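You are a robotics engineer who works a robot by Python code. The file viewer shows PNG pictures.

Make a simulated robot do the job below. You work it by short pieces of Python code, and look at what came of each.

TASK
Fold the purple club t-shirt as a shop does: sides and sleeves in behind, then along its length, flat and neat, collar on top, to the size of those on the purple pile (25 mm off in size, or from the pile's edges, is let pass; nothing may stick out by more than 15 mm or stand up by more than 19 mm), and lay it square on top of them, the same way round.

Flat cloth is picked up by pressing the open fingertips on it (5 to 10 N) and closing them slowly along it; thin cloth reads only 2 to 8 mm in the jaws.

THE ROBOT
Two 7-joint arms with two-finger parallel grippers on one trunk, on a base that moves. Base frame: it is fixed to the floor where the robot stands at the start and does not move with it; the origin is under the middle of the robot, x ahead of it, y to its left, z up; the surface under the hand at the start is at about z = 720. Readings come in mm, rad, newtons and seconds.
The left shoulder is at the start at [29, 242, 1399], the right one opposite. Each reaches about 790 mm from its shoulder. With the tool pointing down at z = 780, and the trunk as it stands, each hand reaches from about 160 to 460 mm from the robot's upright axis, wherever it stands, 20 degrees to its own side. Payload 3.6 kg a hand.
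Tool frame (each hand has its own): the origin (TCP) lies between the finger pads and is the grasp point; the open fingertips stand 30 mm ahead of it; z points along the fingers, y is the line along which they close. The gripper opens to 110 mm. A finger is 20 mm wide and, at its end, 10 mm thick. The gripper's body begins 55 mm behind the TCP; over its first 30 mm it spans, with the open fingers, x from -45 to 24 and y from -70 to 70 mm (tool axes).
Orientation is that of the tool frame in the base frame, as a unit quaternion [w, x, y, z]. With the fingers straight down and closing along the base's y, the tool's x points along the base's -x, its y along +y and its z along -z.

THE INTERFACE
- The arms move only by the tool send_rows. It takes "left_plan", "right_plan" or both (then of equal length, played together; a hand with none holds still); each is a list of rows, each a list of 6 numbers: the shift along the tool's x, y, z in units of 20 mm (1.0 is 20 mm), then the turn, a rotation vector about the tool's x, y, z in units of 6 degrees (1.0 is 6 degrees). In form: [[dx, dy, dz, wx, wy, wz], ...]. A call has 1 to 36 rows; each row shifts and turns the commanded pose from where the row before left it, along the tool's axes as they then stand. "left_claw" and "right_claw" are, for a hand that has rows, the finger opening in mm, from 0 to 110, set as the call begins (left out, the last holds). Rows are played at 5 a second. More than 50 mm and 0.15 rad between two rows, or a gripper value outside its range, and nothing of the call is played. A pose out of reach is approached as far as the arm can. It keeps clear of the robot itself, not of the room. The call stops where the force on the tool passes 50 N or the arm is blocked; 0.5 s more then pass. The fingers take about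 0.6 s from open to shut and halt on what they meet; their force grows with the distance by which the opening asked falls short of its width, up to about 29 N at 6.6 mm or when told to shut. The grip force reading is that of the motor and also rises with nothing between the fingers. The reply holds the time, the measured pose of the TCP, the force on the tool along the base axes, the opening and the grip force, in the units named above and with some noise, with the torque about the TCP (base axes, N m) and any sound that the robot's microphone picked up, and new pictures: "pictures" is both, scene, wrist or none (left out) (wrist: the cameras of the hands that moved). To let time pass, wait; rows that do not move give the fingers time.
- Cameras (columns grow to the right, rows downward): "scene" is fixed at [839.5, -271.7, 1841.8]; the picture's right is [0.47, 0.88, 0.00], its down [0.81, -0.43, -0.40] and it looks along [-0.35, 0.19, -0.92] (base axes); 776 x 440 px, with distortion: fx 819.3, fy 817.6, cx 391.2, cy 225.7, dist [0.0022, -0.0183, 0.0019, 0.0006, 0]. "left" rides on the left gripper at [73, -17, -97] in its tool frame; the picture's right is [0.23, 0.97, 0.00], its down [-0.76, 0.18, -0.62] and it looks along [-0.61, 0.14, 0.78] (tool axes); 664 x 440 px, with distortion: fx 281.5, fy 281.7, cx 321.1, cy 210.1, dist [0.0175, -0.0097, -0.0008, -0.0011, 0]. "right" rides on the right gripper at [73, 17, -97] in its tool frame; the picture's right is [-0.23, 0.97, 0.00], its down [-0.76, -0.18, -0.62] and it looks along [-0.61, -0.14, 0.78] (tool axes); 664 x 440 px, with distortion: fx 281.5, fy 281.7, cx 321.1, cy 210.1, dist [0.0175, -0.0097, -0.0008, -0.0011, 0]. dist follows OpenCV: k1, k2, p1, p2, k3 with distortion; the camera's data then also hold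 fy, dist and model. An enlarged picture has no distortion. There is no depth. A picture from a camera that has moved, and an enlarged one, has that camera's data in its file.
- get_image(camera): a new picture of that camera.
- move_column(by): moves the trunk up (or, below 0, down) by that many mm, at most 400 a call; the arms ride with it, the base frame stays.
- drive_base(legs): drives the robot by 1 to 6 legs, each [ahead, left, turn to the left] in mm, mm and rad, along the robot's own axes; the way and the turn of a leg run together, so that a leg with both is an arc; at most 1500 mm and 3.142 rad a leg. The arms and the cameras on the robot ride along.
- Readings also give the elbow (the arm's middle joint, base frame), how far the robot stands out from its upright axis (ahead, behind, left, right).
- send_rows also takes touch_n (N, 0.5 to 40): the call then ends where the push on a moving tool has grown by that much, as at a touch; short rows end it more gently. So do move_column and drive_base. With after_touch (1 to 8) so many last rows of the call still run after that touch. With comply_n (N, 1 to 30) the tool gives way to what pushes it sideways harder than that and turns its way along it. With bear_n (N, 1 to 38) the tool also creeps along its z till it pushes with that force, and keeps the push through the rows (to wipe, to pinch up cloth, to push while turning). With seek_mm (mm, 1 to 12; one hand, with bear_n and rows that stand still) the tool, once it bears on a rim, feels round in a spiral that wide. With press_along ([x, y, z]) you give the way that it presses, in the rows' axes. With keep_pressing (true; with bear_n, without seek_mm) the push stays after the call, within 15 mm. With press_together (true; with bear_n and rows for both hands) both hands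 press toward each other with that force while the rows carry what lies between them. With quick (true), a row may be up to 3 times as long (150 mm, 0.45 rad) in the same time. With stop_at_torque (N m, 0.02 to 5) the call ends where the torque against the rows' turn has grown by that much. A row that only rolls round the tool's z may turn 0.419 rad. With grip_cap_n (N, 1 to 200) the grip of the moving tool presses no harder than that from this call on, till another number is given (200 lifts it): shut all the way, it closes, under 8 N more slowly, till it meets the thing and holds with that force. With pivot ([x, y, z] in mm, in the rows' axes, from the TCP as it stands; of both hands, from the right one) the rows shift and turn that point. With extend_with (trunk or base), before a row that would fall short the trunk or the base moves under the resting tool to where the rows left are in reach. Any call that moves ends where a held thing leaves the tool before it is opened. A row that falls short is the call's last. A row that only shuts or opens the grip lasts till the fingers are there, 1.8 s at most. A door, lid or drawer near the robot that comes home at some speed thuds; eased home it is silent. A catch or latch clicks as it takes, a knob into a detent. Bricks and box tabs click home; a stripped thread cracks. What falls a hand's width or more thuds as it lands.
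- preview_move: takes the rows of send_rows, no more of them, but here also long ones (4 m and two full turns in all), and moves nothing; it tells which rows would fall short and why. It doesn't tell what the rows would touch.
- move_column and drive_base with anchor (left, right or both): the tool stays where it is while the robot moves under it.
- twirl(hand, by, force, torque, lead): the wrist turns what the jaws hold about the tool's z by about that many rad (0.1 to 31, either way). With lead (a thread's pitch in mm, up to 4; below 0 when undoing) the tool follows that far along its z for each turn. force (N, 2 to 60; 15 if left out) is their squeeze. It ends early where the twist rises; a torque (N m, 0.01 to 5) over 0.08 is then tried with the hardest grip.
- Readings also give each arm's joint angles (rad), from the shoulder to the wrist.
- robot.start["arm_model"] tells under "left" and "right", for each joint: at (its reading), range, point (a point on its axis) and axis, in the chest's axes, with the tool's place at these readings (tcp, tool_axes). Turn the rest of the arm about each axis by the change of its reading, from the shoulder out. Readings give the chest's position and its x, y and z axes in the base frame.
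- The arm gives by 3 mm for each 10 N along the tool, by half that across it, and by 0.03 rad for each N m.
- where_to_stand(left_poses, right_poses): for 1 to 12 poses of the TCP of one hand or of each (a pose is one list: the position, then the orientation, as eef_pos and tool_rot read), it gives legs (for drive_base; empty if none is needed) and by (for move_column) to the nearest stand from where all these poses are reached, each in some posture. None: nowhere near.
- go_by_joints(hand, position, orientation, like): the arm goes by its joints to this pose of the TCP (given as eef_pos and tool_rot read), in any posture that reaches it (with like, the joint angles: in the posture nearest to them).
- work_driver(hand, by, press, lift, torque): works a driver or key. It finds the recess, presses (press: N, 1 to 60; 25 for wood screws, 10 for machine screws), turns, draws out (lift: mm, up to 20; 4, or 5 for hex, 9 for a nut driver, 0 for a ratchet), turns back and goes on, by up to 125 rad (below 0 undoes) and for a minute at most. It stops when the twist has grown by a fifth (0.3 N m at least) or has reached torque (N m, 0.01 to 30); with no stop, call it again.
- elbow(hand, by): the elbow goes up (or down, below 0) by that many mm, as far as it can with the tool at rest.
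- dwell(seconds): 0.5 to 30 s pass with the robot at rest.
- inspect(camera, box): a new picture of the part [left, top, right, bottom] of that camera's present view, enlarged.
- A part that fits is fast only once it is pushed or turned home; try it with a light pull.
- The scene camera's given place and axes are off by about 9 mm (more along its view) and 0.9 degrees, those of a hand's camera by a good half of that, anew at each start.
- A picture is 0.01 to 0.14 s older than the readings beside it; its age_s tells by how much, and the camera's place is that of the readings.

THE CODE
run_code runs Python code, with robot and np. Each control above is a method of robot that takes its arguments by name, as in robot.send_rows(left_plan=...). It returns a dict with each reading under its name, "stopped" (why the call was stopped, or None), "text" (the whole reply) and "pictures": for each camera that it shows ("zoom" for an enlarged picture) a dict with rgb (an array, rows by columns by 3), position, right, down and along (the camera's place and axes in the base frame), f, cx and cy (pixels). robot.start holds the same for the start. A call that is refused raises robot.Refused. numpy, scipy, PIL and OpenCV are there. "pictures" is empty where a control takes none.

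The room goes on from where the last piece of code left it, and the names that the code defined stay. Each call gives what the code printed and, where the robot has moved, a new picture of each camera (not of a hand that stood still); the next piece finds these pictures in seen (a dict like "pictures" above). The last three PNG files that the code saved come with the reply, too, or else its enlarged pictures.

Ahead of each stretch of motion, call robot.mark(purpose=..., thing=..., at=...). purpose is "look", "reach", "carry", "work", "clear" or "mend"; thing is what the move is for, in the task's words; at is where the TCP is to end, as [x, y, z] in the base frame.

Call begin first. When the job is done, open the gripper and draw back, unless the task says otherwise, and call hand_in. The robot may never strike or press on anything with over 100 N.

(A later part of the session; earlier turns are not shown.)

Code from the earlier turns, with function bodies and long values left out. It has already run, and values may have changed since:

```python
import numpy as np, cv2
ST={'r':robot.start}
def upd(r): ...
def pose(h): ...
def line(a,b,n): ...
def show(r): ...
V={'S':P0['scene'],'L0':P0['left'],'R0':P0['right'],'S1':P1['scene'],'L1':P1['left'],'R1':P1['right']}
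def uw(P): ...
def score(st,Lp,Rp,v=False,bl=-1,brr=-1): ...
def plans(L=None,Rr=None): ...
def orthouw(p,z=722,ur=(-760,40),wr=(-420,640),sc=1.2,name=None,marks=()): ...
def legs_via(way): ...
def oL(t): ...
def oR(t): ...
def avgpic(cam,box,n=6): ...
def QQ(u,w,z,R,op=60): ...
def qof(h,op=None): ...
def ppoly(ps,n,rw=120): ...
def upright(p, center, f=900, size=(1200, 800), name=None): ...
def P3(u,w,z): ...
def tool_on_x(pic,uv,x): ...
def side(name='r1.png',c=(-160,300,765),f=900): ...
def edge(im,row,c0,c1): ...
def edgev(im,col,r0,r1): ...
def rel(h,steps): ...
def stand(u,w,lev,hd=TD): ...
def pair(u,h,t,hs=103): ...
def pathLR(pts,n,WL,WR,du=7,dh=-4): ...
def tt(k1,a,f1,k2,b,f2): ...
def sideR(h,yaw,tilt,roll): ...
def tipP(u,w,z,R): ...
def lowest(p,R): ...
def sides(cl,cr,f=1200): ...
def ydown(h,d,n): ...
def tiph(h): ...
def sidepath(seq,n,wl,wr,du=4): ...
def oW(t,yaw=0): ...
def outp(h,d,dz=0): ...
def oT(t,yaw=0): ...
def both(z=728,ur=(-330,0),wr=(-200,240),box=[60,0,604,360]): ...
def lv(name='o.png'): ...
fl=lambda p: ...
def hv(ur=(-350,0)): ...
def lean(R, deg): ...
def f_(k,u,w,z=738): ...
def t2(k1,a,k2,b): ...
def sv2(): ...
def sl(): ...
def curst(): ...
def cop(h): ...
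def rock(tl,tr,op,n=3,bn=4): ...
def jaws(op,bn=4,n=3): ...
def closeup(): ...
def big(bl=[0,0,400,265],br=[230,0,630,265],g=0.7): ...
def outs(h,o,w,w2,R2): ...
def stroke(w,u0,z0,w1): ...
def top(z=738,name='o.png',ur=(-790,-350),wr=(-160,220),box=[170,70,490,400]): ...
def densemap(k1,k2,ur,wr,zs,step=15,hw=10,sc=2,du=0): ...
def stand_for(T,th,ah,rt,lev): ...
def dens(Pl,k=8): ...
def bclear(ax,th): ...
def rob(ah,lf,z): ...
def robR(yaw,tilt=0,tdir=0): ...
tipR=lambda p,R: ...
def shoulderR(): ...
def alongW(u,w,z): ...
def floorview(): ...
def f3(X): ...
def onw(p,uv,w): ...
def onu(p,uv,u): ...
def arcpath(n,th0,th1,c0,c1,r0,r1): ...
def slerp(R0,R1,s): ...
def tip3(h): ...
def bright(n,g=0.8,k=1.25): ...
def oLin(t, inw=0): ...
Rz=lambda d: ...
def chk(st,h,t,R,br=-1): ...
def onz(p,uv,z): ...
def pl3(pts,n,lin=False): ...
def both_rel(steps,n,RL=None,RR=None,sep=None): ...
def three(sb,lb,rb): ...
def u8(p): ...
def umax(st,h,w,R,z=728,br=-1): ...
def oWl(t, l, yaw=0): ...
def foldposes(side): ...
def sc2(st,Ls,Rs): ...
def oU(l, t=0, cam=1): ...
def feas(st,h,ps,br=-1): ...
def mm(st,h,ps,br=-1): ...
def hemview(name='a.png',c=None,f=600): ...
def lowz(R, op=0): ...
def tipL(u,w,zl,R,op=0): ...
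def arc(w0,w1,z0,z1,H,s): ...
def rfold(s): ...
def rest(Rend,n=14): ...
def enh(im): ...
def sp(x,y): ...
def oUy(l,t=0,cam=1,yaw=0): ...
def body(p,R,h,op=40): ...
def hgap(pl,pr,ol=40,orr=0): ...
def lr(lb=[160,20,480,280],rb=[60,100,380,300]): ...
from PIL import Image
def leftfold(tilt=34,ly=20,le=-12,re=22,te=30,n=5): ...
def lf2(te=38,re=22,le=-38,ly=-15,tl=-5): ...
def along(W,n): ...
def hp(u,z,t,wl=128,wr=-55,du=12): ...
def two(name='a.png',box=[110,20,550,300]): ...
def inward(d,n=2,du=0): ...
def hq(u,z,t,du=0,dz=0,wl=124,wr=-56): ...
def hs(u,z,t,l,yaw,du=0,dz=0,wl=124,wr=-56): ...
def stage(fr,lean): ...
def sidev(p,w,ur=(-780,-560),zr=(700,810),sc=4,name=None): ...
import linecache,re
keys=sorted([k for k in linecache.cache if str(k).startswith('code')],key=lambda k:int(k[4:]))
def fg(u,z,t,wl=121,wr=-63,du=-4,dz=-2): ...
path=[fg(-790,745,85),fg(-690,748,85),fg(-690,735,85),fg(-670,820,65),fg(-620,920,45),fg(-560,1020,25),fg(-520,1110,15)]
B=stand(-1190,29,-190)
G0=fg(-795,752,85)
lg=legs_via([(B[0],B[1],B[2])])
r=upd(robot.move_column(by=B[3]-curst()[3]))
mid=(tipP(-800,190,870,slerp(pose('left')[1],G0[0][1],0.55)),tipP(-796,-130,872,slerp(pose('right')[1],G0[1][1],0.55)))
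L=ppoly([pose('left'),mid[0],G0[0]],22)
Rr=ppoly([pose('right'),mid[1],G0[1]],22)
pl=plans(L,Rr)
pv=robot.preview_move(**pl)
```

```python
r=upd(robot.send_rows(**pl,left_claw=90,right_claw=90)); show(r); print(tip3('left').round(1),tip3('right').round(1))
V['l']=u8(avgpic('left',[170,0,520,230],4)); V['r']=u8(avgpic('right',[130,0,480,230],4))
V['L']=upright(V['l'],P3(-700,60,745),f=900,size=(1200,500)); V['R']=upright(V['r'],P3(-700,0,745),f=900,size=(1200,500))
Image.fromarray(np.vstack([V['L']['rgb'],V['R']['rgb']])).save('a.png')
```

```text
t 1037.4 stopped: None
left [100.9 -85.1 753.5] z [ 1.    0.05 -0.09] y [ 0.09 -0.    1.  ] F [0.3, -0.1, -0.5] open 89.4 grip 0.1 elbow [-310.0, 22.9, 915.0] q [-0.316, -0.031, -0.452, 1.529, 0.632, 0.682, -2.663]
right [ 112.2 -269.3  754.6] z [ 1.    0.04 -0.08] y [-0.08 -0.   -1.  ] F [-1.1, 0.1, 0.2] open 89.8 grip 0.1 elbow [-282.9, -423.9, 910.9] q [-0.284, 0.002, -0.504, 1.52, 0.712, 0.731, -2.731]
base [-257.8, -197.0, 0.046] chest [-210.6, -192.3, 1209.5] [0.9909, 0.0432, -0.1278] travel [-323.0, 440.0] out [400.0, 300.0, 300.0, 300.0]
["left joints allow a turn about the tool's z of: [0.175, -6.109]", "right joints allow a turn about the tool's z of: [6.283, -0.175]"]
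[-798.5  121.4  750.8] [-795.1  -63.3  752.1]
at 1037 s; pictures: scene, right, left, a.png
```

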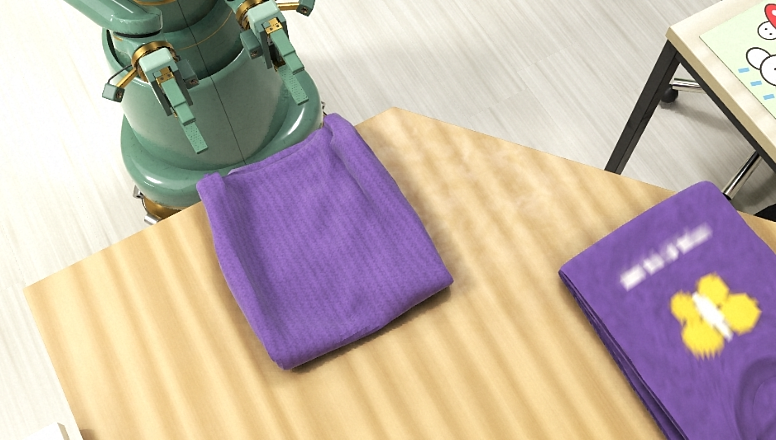

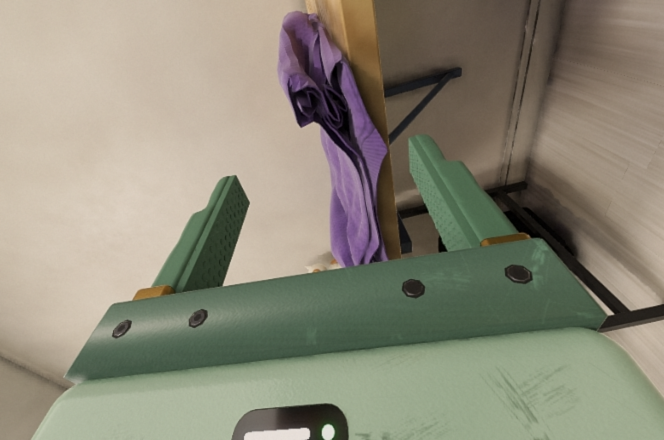

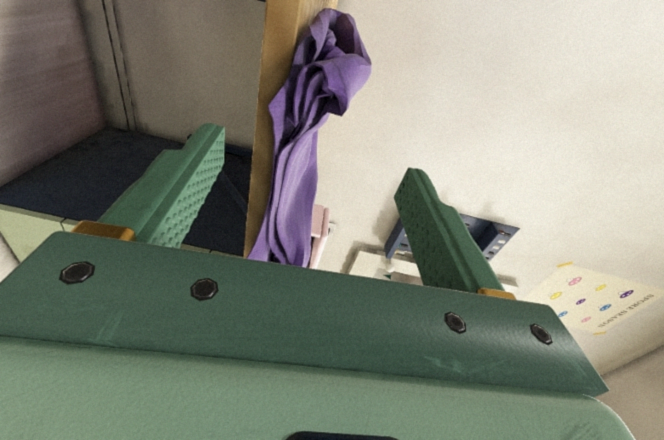

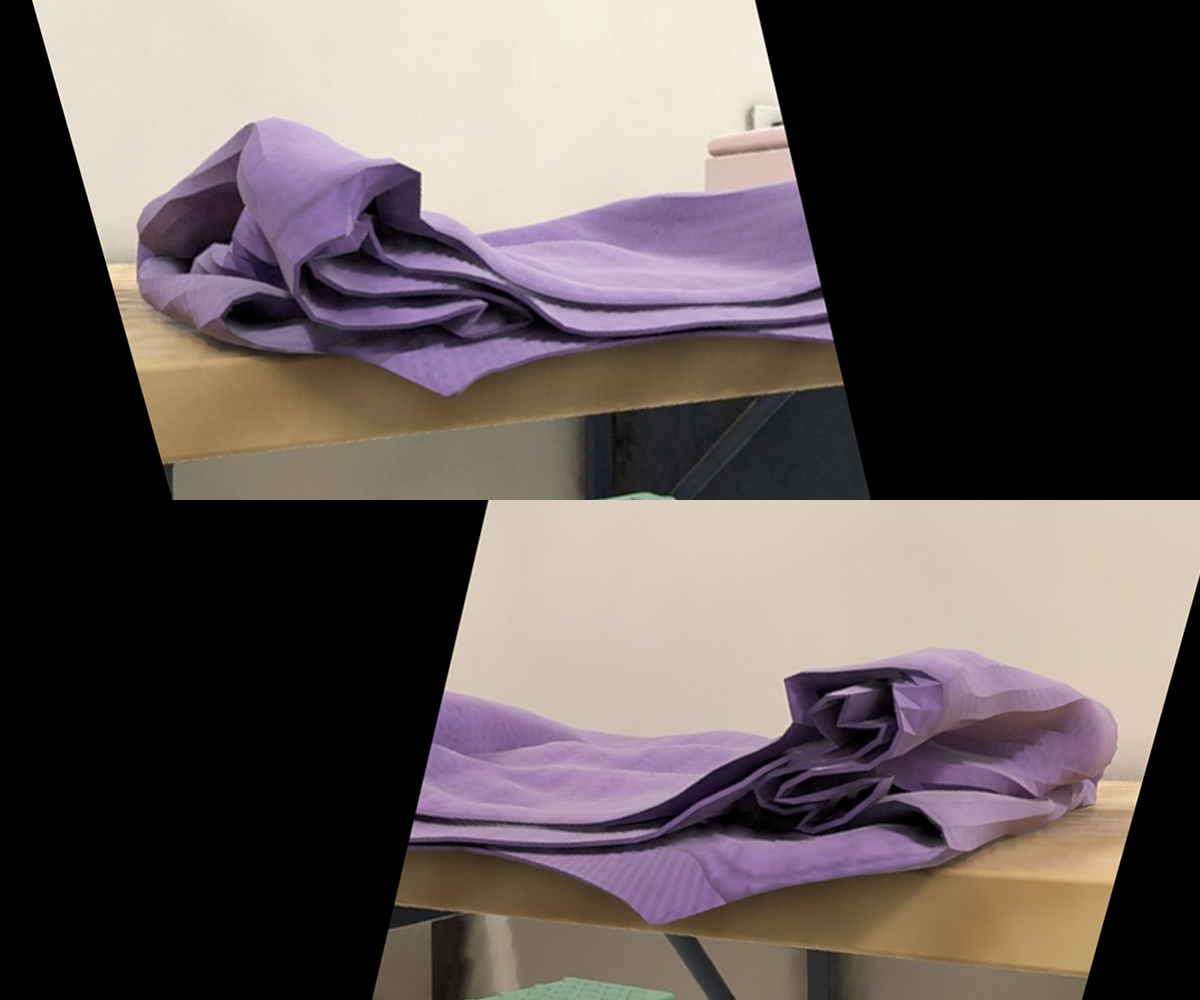

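```python
V['l2']=u8(avgpic('left',[235,0,415,170],5)); V['r2']=u8(avgpic('right',[240,0,420,180],5))
V['L2']=upright(V['l2'],P3(-715,120,748),f=2400,size=(1300,760)); V['R2']=upright(V['r2'],P3(-712,-72,750),f=2400,size=(1300,760))
Image.fromarray(V['L2']['rgb']).save('a.png'); Image.fromarray(V['R2']['rgb']).save('b.png'); bright('a.png',0.8,1.1); bright('b.png',0.8,1.1)
V['s']=u8(avgpic('scene',[170,90,480,390],5)); 
im=orthouw(V['s'],z=745,ur=(-770,-370),wr=(-160,210),sc=2.6)
g=im.astype(float).sum(2); m=(im[...,2]>im[...,1]*1.3); lo,hi=np.percentile(g[m],[2,99.5]); Image.fromarray((np.clip((g-lo)/(hi-lo),0,1)*255).astype(np.uint8)).save('o.png')
```

```text
at 1037 s; pictures: a.png, b.png, o.png
```

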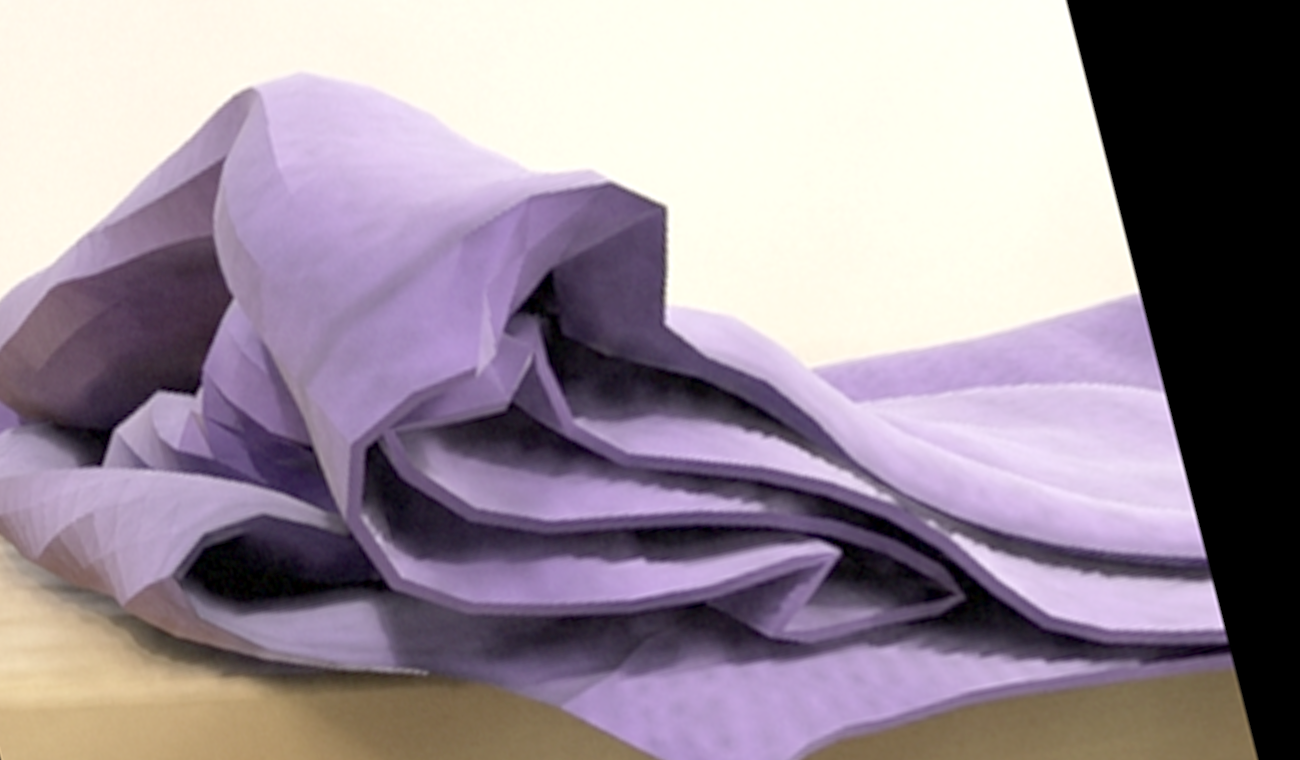

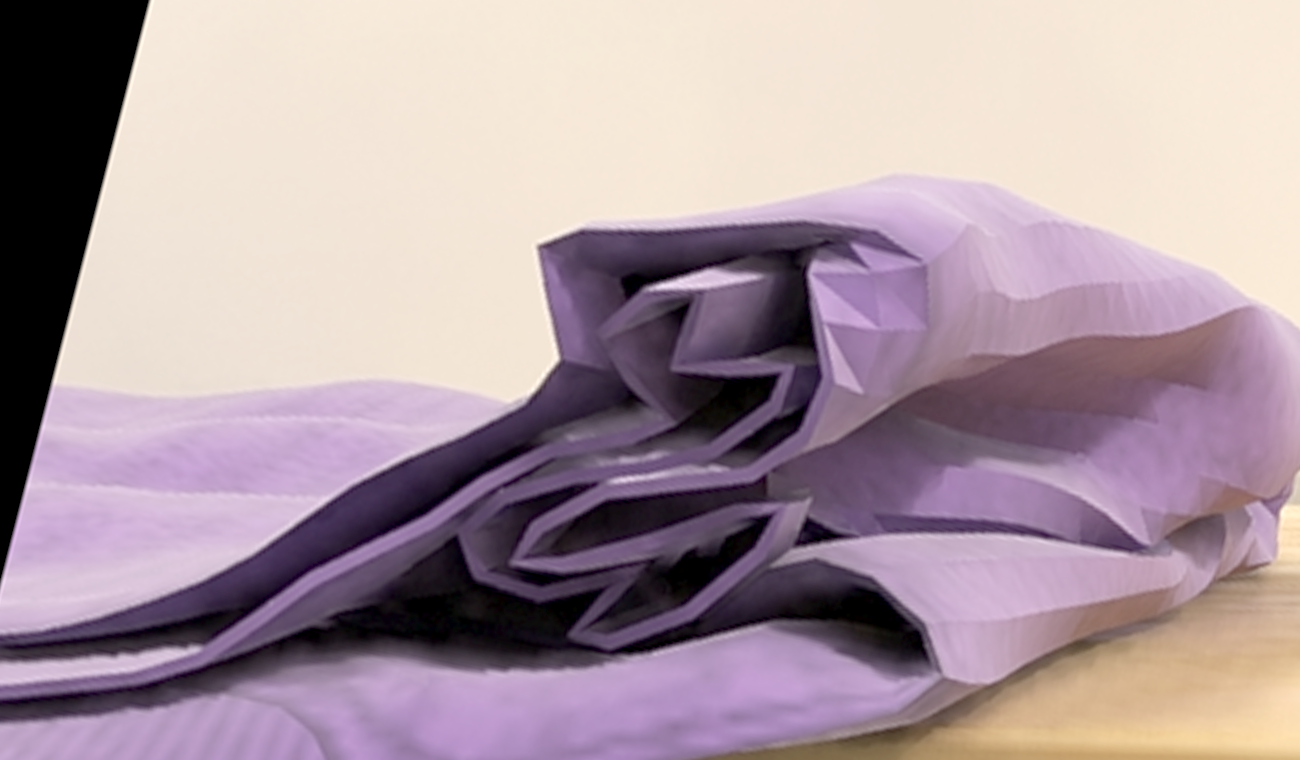

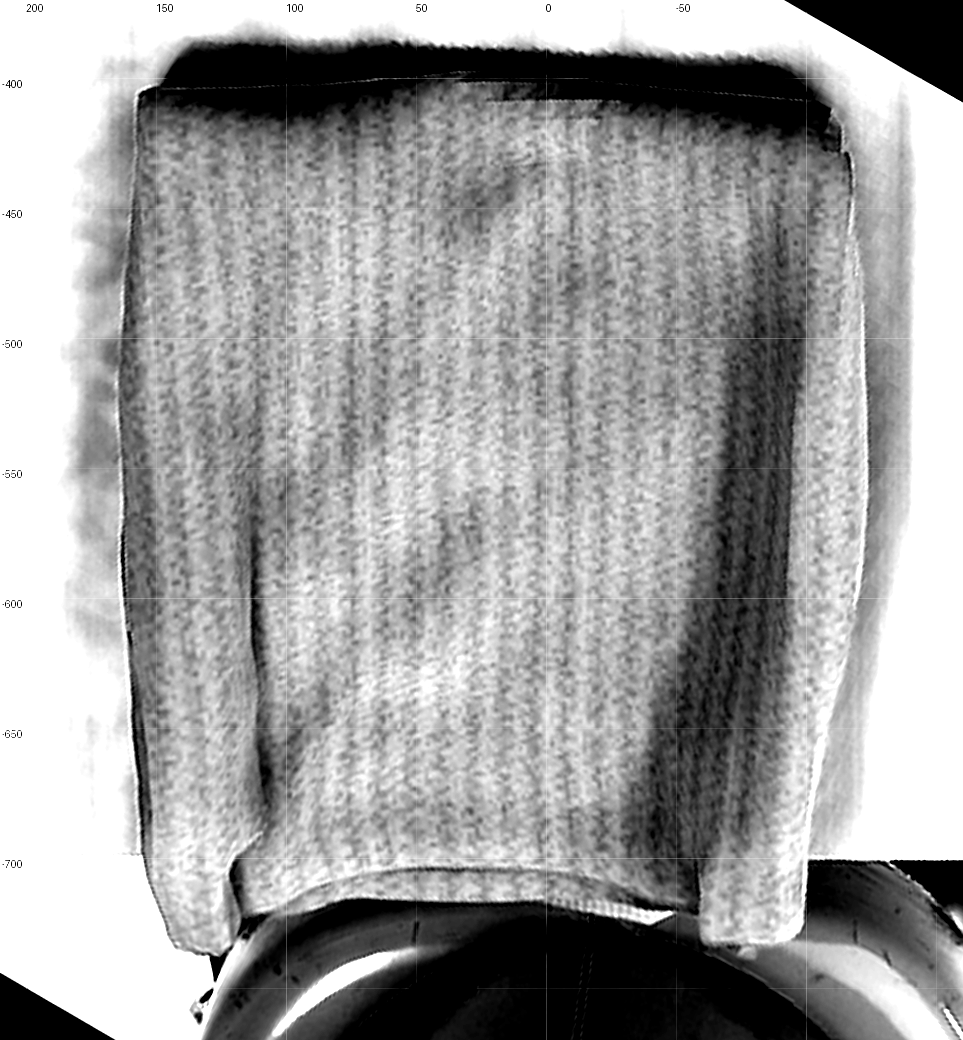

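```python
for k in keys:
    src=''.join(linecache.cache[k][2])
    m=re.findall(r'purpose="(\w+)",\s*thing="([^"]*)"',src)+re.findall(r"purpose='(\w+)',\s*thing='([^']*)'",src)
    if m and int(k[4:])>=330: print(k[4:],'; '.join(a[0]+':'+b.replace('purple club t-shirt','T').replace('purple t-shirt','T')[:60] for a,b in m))
for nm,p,pts in (('L2',V['L2'],[(300,75),(665,205),(355,450),(960,598),(835,548),(255,90),(200,545)]),):
    for q in pts: print(q,[np.r_[uw(onu(p,q,u)),onu(p,q,u)[2]].round(0).tolist() for u in (-732,-715,-650)])
for q in [(540,245),(925,265),(810,500),(460,535),(575,635),(900,178),(935,675),(830,550),(1255,305)]:
    print(q,[np.r_[uw(onu(V['R2'],q,u)),onu(V['R2'],q,u)[2]].round(0).tolist() for u in (-720,-705,-650)])
print(tt('L',(800,390),1,'R',(420,910),1))
```

```text
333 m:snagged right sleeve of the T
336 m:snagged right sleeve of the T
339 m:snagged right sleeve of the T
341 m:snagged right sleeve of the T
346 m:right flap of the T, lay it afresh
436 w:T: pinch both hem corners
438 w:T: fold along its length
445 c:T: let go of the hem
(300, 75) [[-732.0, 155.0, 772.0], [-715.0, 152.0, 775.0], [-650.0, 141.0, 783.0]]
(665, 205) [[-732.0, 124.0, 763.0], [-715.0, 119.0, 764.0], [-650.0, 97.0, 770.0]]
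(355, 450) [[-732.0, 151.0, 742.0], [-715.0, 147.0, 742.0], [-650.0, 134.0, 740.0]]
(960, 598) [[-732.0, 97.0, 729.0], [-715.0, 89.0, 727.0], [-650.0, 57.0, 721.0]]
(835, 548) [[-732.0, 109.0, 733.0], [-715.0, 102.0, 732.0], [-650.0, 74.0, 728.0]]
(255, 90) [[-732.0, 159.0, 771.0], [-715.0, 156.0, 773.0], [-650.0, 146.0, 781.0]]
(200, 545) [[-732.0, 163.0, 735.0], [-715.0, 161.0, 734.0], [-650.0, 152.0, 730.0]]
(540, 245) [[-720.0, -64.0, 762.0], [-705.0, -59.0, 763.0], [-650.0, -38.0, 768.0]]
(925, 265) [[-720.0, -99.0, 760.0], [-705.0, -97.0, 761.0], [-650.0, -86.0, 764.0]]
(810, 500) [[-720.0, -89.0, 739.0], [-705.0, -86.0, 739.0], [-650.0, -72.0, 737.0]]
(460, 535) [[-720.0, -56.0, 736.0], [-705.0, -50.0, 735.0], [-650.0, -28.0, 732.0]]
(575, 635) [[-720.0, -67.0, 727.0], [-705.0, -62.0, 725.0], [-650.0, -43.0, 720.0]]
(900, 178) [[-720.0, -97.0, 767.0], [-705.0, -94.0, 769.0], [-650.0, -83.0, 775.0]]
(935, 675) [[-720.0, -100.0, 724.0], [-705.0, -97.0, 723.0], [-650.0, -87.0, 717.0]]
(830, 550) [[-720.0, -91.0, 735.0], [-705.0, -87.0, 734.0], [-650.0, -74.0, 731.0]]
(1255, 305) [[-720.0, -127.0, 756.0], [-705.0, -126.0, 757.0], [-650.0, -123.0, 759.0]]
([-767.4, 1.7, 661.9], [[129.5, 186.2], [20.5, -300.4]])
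at 1037 s; pictures: none, as the robot has not moved
```

```python
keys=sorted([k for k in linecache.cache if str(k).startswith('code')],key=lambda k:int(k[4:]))
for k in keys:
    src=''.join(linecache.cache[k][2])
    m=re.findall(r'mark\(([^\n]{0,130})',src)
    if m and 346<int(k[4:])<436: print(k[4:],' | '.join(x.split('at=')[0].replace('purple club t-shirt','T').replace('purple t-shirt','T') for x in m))
print(tip3('left').round(1),tip3('right').round(1),ST['r']['t'])
```

```text
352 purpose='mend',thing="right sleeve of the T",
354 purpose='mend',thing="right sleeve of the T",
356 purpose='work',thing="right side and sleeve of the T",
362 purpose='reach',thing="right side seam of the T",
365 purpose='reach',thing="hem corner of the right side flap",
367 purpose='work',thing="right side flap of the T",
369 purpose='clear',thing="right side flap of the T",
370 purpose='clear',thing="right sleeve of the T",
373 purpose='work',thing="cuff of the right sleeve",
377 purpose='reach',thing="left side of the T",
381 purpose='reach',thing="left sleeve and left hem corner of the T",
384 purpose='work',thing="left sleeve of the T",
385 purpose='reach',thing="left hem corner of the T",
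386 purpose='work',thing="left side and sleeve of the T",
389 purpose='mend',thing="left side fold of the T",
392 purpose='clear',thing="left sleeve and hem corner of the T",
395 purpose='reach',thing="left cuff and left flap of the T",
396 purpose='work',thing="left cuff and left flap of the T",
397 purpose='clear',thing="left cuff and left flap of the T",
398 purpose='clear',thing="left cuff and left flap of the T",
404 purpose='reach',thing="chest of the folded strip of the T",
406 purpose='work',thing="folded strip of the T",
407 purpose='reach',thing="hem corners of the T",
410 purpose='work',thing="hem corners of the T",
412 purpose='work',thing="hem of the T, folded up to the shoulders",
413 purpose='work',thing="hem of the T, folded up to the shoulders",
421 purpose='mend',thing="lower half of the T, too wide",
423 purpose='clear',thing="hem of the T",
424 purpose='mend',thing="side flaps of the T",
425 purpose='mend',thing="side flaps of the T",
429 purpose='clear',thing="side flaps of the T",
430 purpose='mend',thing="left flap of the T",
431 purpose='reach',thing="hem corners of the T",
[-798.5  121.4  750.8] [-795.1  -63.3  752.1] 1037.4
at 1037 s; pictures: none, as the robot has not moved
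```

```python
def hp(uL,wL,zL,uR,wR,zR,l,t=45): return tipP(uL,wL,zL,oWl(t,-l)),tipP(uR,wR,zR,oWl(t,l))
PRE=hp(-735,146,786,-731,-89,788,20); GR=hp(-703,137,751,-698,-80,753,20)
MAN=[PRE,GR,hp(-697,118,800,-692,-60,805,40),hp(-685,78,825,-681,-18,832,55),hp(-692,105,790,-688,-48,796,60),hp(-703,134,750,-698,-78,752,65)]
print(score(curst(),[m[0] for m in MAN],[m[1] for m in MAN],True))
print([round(hgap(m[0],m[1],o,o)) for m,o in zip(MAN,(56,56,7,7,7,24))])
for m in MAN: print(lowest(*m[0]),lowest(*m[1]))
L=ppoly([pose('left'),PRE[0]],20); Rr=ppoly([pose('right'),PRE[1]],20)
print(min(hgap(a,b,60,60) for a,b in zip(L,Rr)))
pl=plans(L,Rr); print(robot.preview_move(**pl)['text'][:500])
print(robot.preview_move(**plans(L+[m[0] for m in MAN[1:]],Rr+[m[1] for m in MAN[1:]]))['text'][:700])
```

```text
L ext 364 [ 1.2  0.7 -2.   2.   0.2 -1.2  2.5] [   4.  244. 1067.] | R ext 365 [ 1.2  0.7 -2.   2.   0.2 -1.3  2.5] [  51. -606. 1072.] | arms 250 trunk 334
  L ext 412 [ 1.2  0.6 -2.   1.8  0.1 -1.1  2.6] [  23.  217. 1060.] | R ext 414 [ 1.2  0.6 -2.1  1.8  0.2 -1.1  2.6] [  67. -577. 1066.] | arms 232 trunk 363
  L ext 396 [ 1.   0.8 -1.7  1.9 -0.1 -0.8  2.5] [ -26.  253. 1042.] | R ext 395 [ 1.   0.8 -1.6  1.9 -0.  -0.8  2.5] [  14. -621. 1038.] | arms 205 trunk 378
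  L ext 409 [ 0.7  0.7 -1.3  1.8 -0.2 -0.5  2.5] [-59. 235. 996.] | R ext 407 [ 0.8  0.7 -1.4  1.9 -0.2 -0.6  2.5] [  -5. -606. 1006.] | arms 131 trunk 381
  L ext 436 [ 0.1  0.4 -0.5  1.7  1.  -0.4  0.7] [-183.  152.  912.] | R ext 433 [ 1.3  0.6 -2.2  1.7 -0.7 -0.9 -2.6] [  65. -592. 1078.] | arms 190 trunk 344
  L ext 470 [ 1.1  0.7 -2.1  1.5 -1.1 -0.9 -2.3] [  -3.  233. 1043.] | R ext 471 [ 1.1  0.7 -2.1  1.5 -1.1 -0.8 -2.3] [  31. -603. 1040.] | arms 251 trunk 420
0.014314301292288535
[133, 115, 126, 65, 123, 177]
[[-812.0, 227.0, 803.0], [-833.0, 234.0, 823.0]] [[-808.0, -170.0, 805.0], [-829.0, -177.0, 825.0]]
[[-780.0, 218.0, 768.0], [-801.0, 225.0, 788.0]] [[-775.0, -161.0, 770.0], [-796.0, -168.0, 790.0]]
[[-774.0, 199.0, 788.0], [-795.0, 213.0, 804.0]] [[-769.0, -141.0, 793.0], [-790.0, -155.0, 809.0]]
[[-762.0, 153.0, 792.0], [-783.0, 171.0, 805.0]] [[-758.0, -93.0, 799.0], [-779.0, -111.0, 812.0]]
[[-769.0, 177.0, 751.0], [-790.0, 196.0, 762.0]] [[-765.0, -120.0, 757.0], [-786.0, -139.0, 768.0]]
[[-780.0, 203.0, 705.0], [-801.0, 222.0, 714.0]] [[-775.0, -147.0, 707.0], [-796.0, -166.0, 716.0]]
35.33119406637482
every row is in reach
every row is in reach
at 1037 s; pictures: scene
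```

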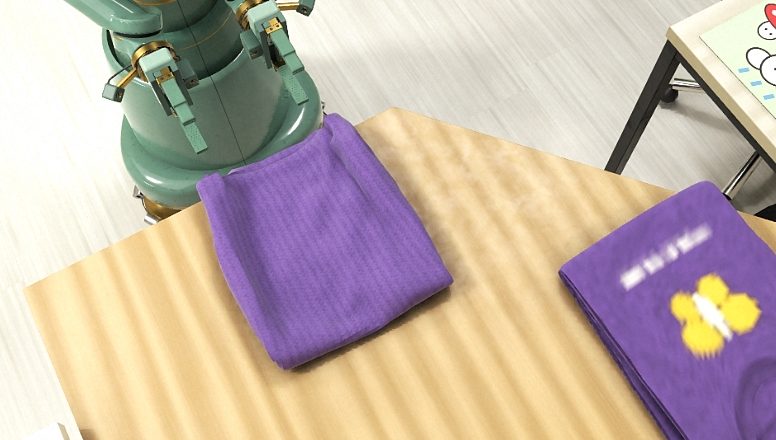

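```python
robot.mark(purpose="mend",thing="side flaps of the purple club t-shirt, bunched under the hem",at=[float(x) for x in GR[0][0]])
r=upd(robot.send_rows(**pl,left_claw=58,right_claw=56)); show(r); print(tip3('left').round(1),tip3('right').round(1))
def front(cl,cr,f=1500,size=(1200,620),box=([130,0,530,265],[130,0,530,265]),name='a.png'):
    V['l']=u8(avgpic('left',box[0],3)); V['r']=u8(avgpic('right',box[1],3))
    V['L']=upright(V['l'],P3(*cl),f=f,size=size); V['R']=upright(V['r'],P3(*cr),f=f,size=size)
    Image.fromarray(np.vstack([V['L']['rgb'],V['R']['rgb']])).save(name)
front((-705,125,760),(-700,-68,760),f=1100)
```

```text
t 1041.9 stopped: None
left [171.9 -49.5 806.3] z [ 0.72 -0.22 -0.66] y [-0.04  0.94 -0.35] F [-0.1, 0.1, -0.4] open 57.4 grip 0.1 elbow [-193.0, 169.0, 917.0] q [0.094, 0.445, -0.63, 2.028, 2.803, 1.108, -2.457]
right [ 186.6 -299.1  809.1] z [ 0.69  0.27 -0.67] y [-0.04  0.94  0.34] F [-0.5, 0.0, -0.2] open 55.7 grip 0.0 elbow [-162.0, -541.9, 913.9] q [0.093, 0.412, -0.602, 2.025, 2.815, 1.133, -2.522]
base [-257.8, -197.0, 0.046] chest [-210.4, -192.2, 1209.3] [0.9908, 0.0431, -0.1281] travel [-323.0, 440.0] out [470.0, 300.0, 440.0, 420.0]
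["left joints allow a turn about the tool's z of: [2.094, -5.934]", "right joints allow a turn about the tool's z of: [5.934, -2.269]"]
[-734.7  146.5  786.5] [-730.8  -88.8  789.1]
at 1042 s; pictures: scene, right, left, a.png
```

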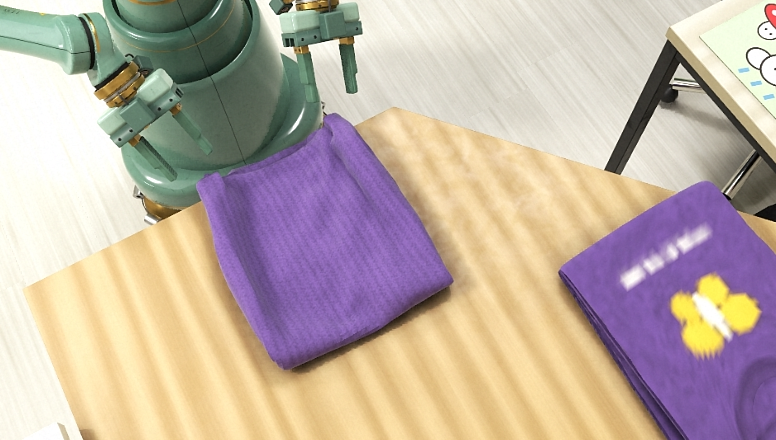

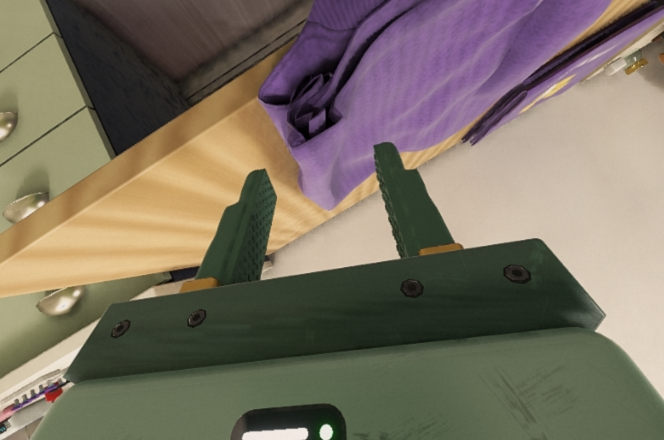

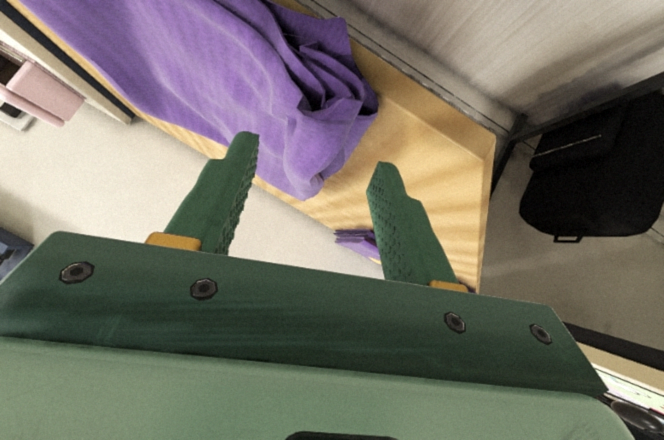

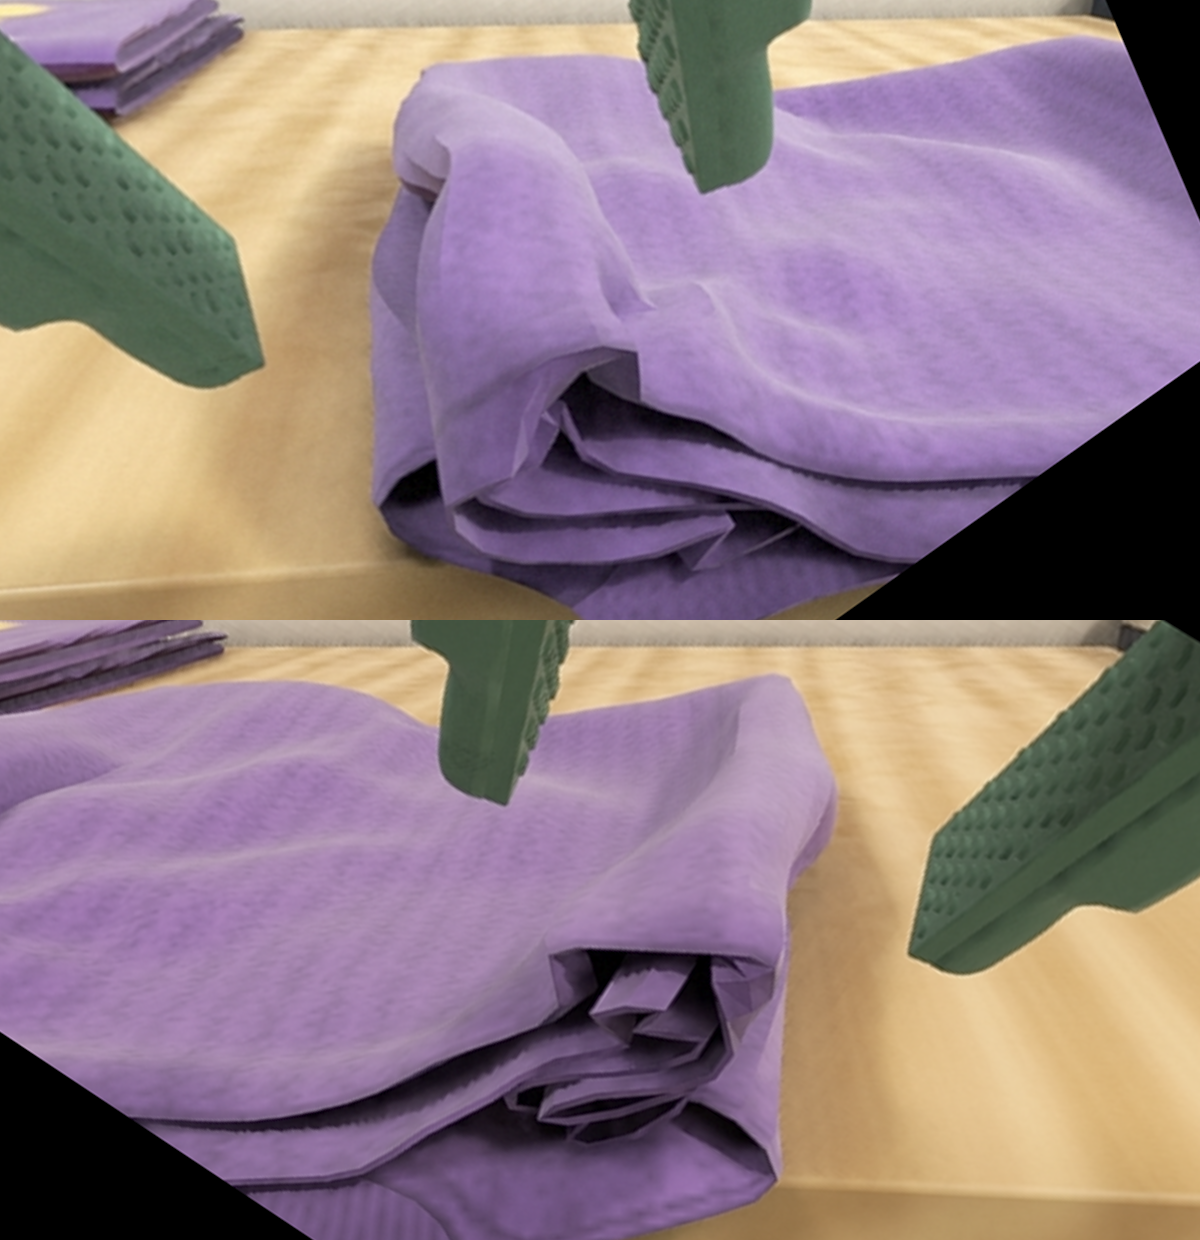

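```python
for a,b in [((665,205),(637,352)),((355,450),(443,503)),((835,548),(735,515)),((178,578),(373,503)),((665,325),(640,402)),((535,320),(565,405)),((255,90),(450,150))]: print('L',tt('L2',a,1,'L',b,1))
for a,b in [((540,245),(549,335)),((925,265),(775,345)),((810,500),(690,480)),((940,675),(778,560)),((560,362),(555,398)),((790,370),(702,428)),((515,565),(540,497))]: print('R',tt('R2',a,1,'R',b,1))
def fingers(pz,op):
    p,R=pz; out=[]
    for s in (-1,1):
        for x in (-10,10):
            X=p+R@np.array([x,s*op/2,30]); out.append(np.r_[uw(X),X[2]].round(0).tolist())
    return out
print(fingers(GR[0],57),fingers(GR[0],6)); print(fingers(GR[1],56),fingers(GR[1],6))
```

```text
L ([-728.6, 122.8, 762.9], [[3.4, 1.1], [-2.0, -0.7]])
L ([-732.8, 151.1, 742.3], [[-1.9, -0.8], [1.1, 0.4]])
L ([-726.6, 106.4, 733.0], [[1.4, 0.3], [-0.8, -0.3]])
L ([-713.1, 163.0, 730.9], [[-4.8, -2.0], [2.5, 1.0]])
L ([-724.5, 121.5, 752.7], [[2.4, 0.7], [-1.4, -0.5]])
L ([-724.4, 133.1, 753.0], [[5.0, 1.7], [-2.9, -1.1]])
L ([-669.0, 148.8, 778.9], [[1.6, 0.8], [-0.9, -0.4]])
R ([-716.3, -62.1, 762.3], [[-6.1, 2.4], [3.5, -1.6]])
R ([-711.9, -97.7, 760.1], [[-2.9, 1.5], [1.6, -0.8]])
R ([-716.9, -86.5, 738.3], [[-21.7, 8.9], [11.6, -5.1]])
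R ([-718.5, -100.1, 724.0], [[-4.2, 1.9], [2.2, -1.0]])
R ([-715.9, -63.3, 751.2], [[-11.9, 4.4], [6.6, -3.0]])
R ([-722.1, -87.1, 750.2], [[-9.9, 4.5], [5.5, -2.6]])
R ([-716.9, -60.0, 732.7], [[-4.8, 1.7], [2.6, -1.2]])
[[-696.0, 113.0, 767.0], [-710.0, 108.0, 754.0], [-696.0, 166.0, 748.0], [-710.0, 161.0, 735.0]] [[-696.0, 137.0, 759.0], [-710.0, 132.0, 745.0], [-696.0, 142.0, 757.0], [-710.0, 137.0, 743.0]]
[[-691.0, -109.0, 750.0], [-705.0, -104.0, 737.0], [-691.0, -56.0, 769.0], [-705.0, -51.0, 756.0]] [[-691.0, -85.0, 759.0], [-705.0, -80.0, 745.0], [-691.0, -80.0, 761.0], [-705.0, -75.0, 747.0]]
at 1042 s; pictures: none, as the robot has not moved
```

```python
GR=hp(-707,137,750,-697,-80,753,20)
L=line(pose('left'),GR[0],5); Rr=line(pose('right'),GR[1],5)
r=upd(robot.send_rows(**plans(L,Rr))); print(r['stopped'],tip3('left').round(1),tip3('right').round(1),r['left_wrist_force'],r['right_wrist_force'])
front((-715,125,750),(-710,-68,750),f=1100)
```

```text
None [-707.3  137.6  749.4] [-696.9  -79.9  751.8] [-0.4, 0.4, -0.3] [-0.6, 0.0, -0.2]
at 1043 s; pictures: scene, right, left, a.png
```

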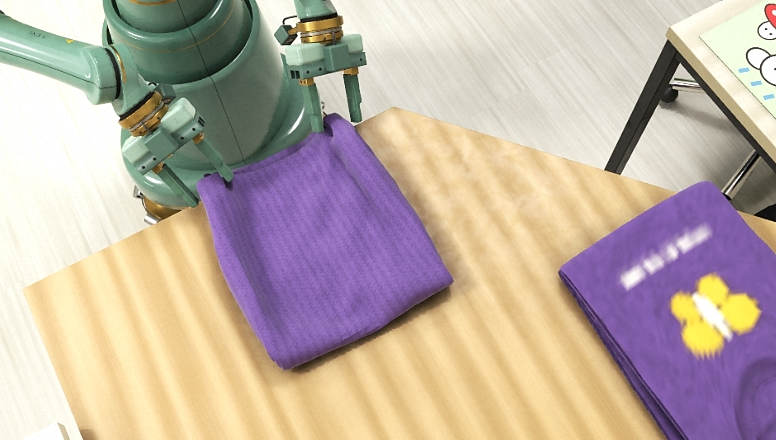

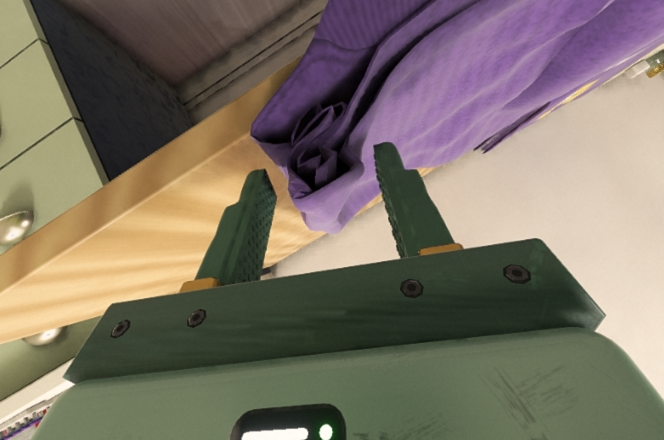

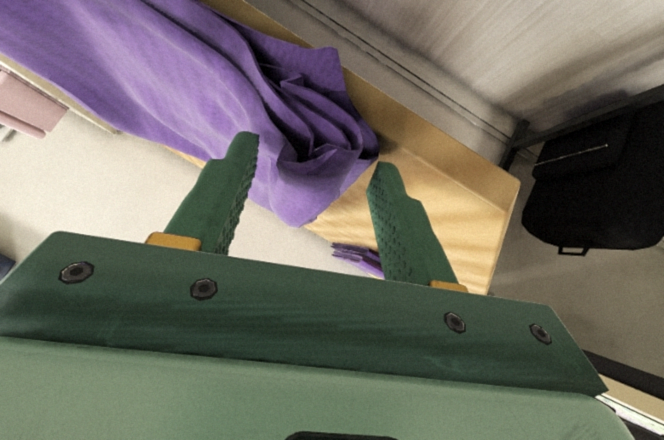

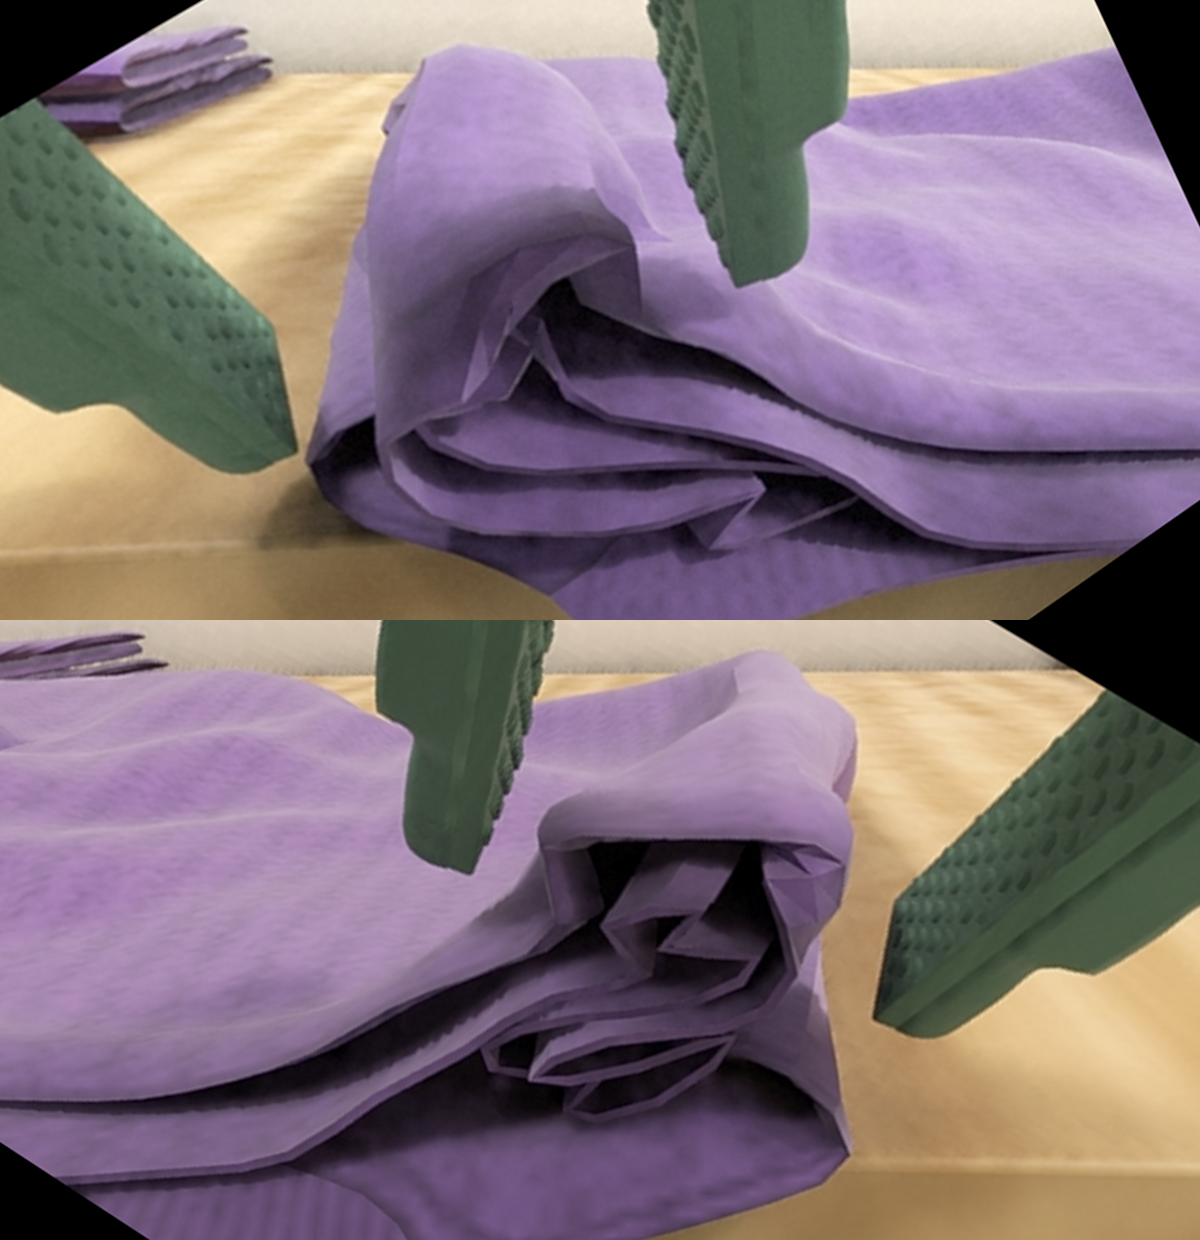

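```python
r=upd(robot.send_rows(left_plan=rel('left',[(0,0,3.5)])+[[0]*6]*5,right_plan=[[0]*6]*6,left_claw=0,right_claw=0,grip_cap_n=25))
print(r['stopped'],tip3('left').round(1),tip3('right').round(1),r['left_opening'],r['right_opening'],r['left_grip_force'],r['right_grip_force'])
front((-715,125,750),(-710,-68,750),f=1100)
```

```text
None [-707.5  137.3  752.5] [-696.6  -80.2  752.4] 5.0 5.6 12.8 15.1
at 1045 s; pictures: scene, right, left, a.png
```

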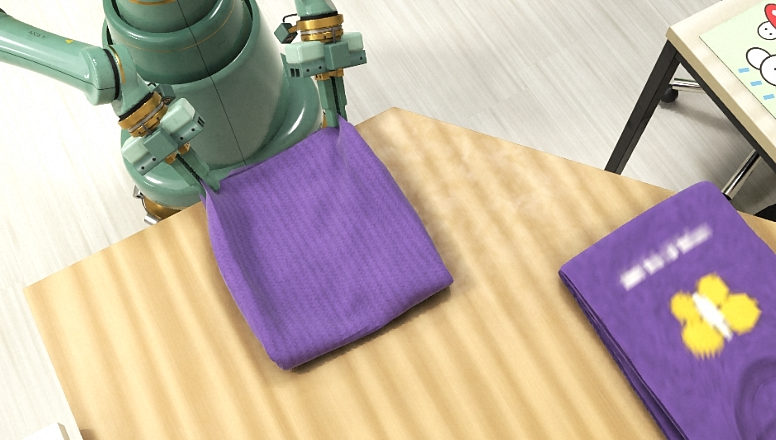

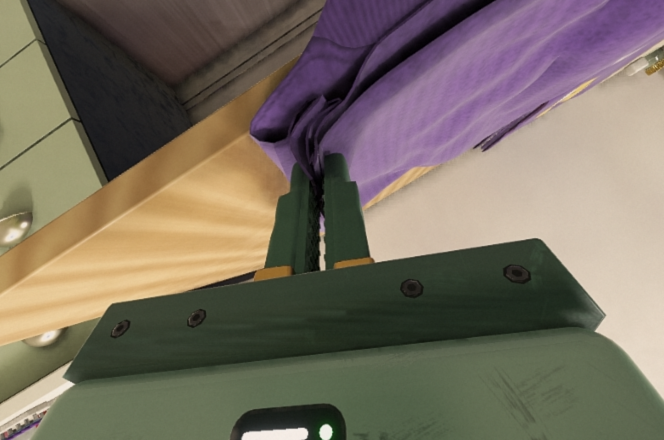

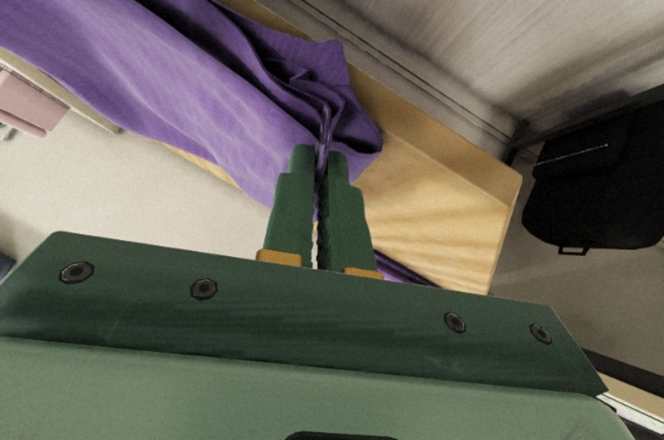

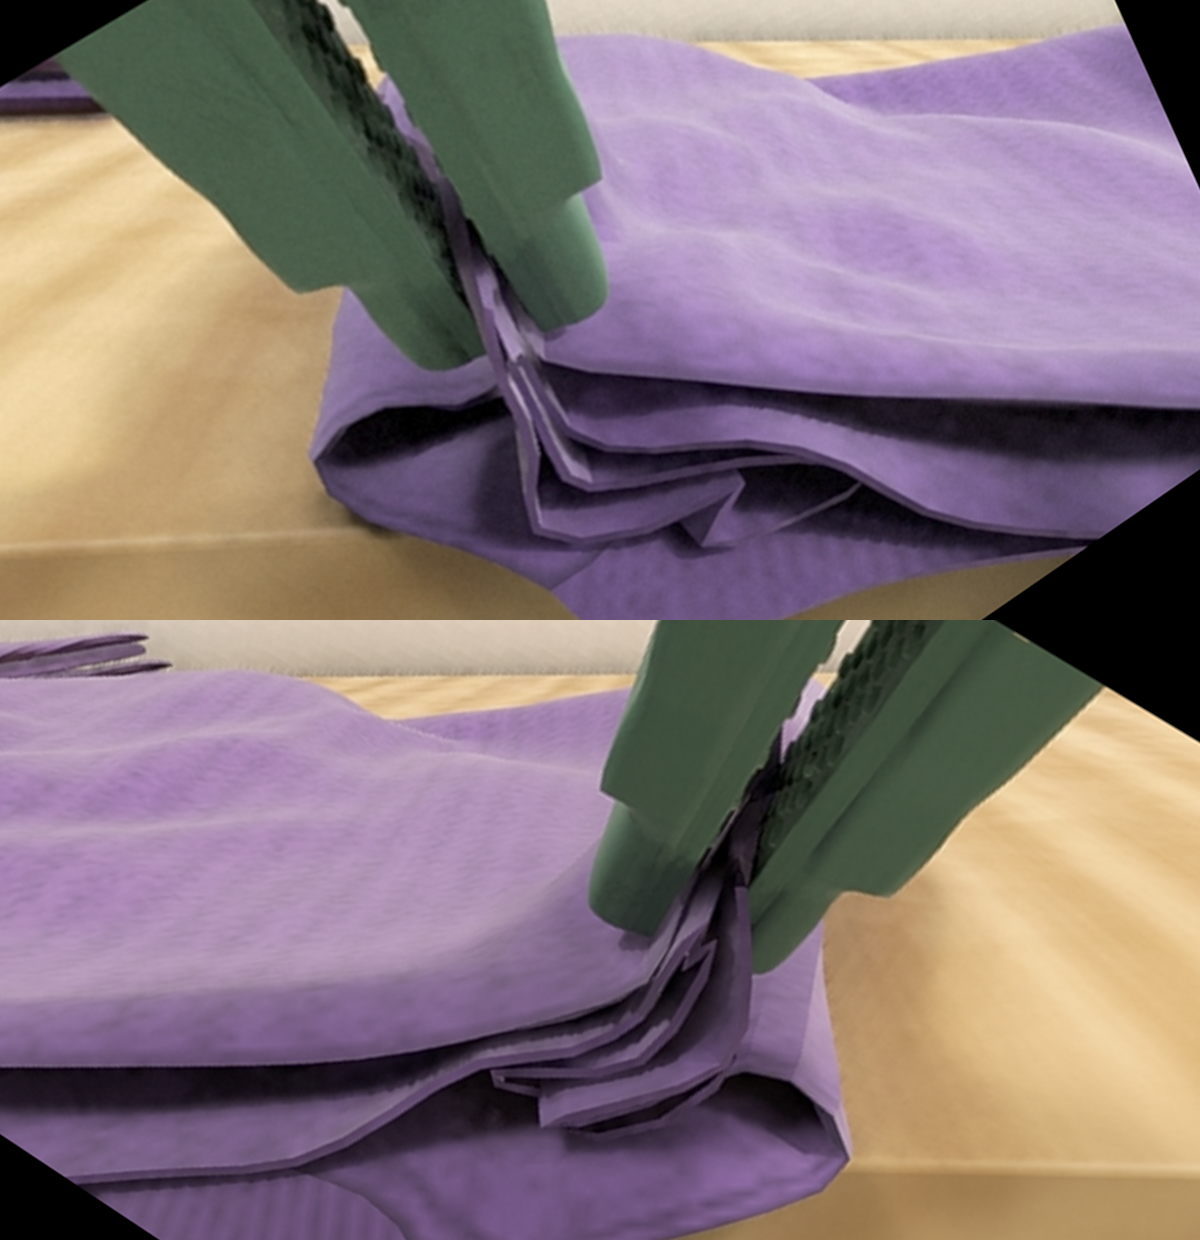

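```python
Wp=[hp(-704,130,778,-694,-73,780,28),hp(-698,115,806,-688,-57,812,40),hp(-690,98,826,-680,-40,834,50)]
L=along([pose('left')]+[w[0] for w in Wp],10); Rr=along([pose('right')]+[w[1] for w in Wp],10)
print(min(hgap(a,b,6,6) for a,b in zip(L,Rr)))
pl=plans(L,Rr); pv=robot.preview_move(**pl); print(pv['text'][:300])
if pv['text'].startswith('every row'):
    r=upd(robot.send_rows(**pl)); print(r['stopped'],tip3('left').round(1),tip3('right').round(1),r['left_opening'],r['right_opening'],r['left_wrist_force'],r['right_wrist_force'])
    front((-700,80,778),(-695,-25,780),f=800,box=([60,0,600,300],[60,0,600,300]))
```

```text
106.08750024615334
every row is in reach
None [-690.4   97.5  826.5] [-681.   -39.7  833.5] 4.3 5.1 [-0.3, 0.3, -0.5] [-0.2, 0.2, -0.6]
at 1049 s; pictures: scene, right, left, a.png
```

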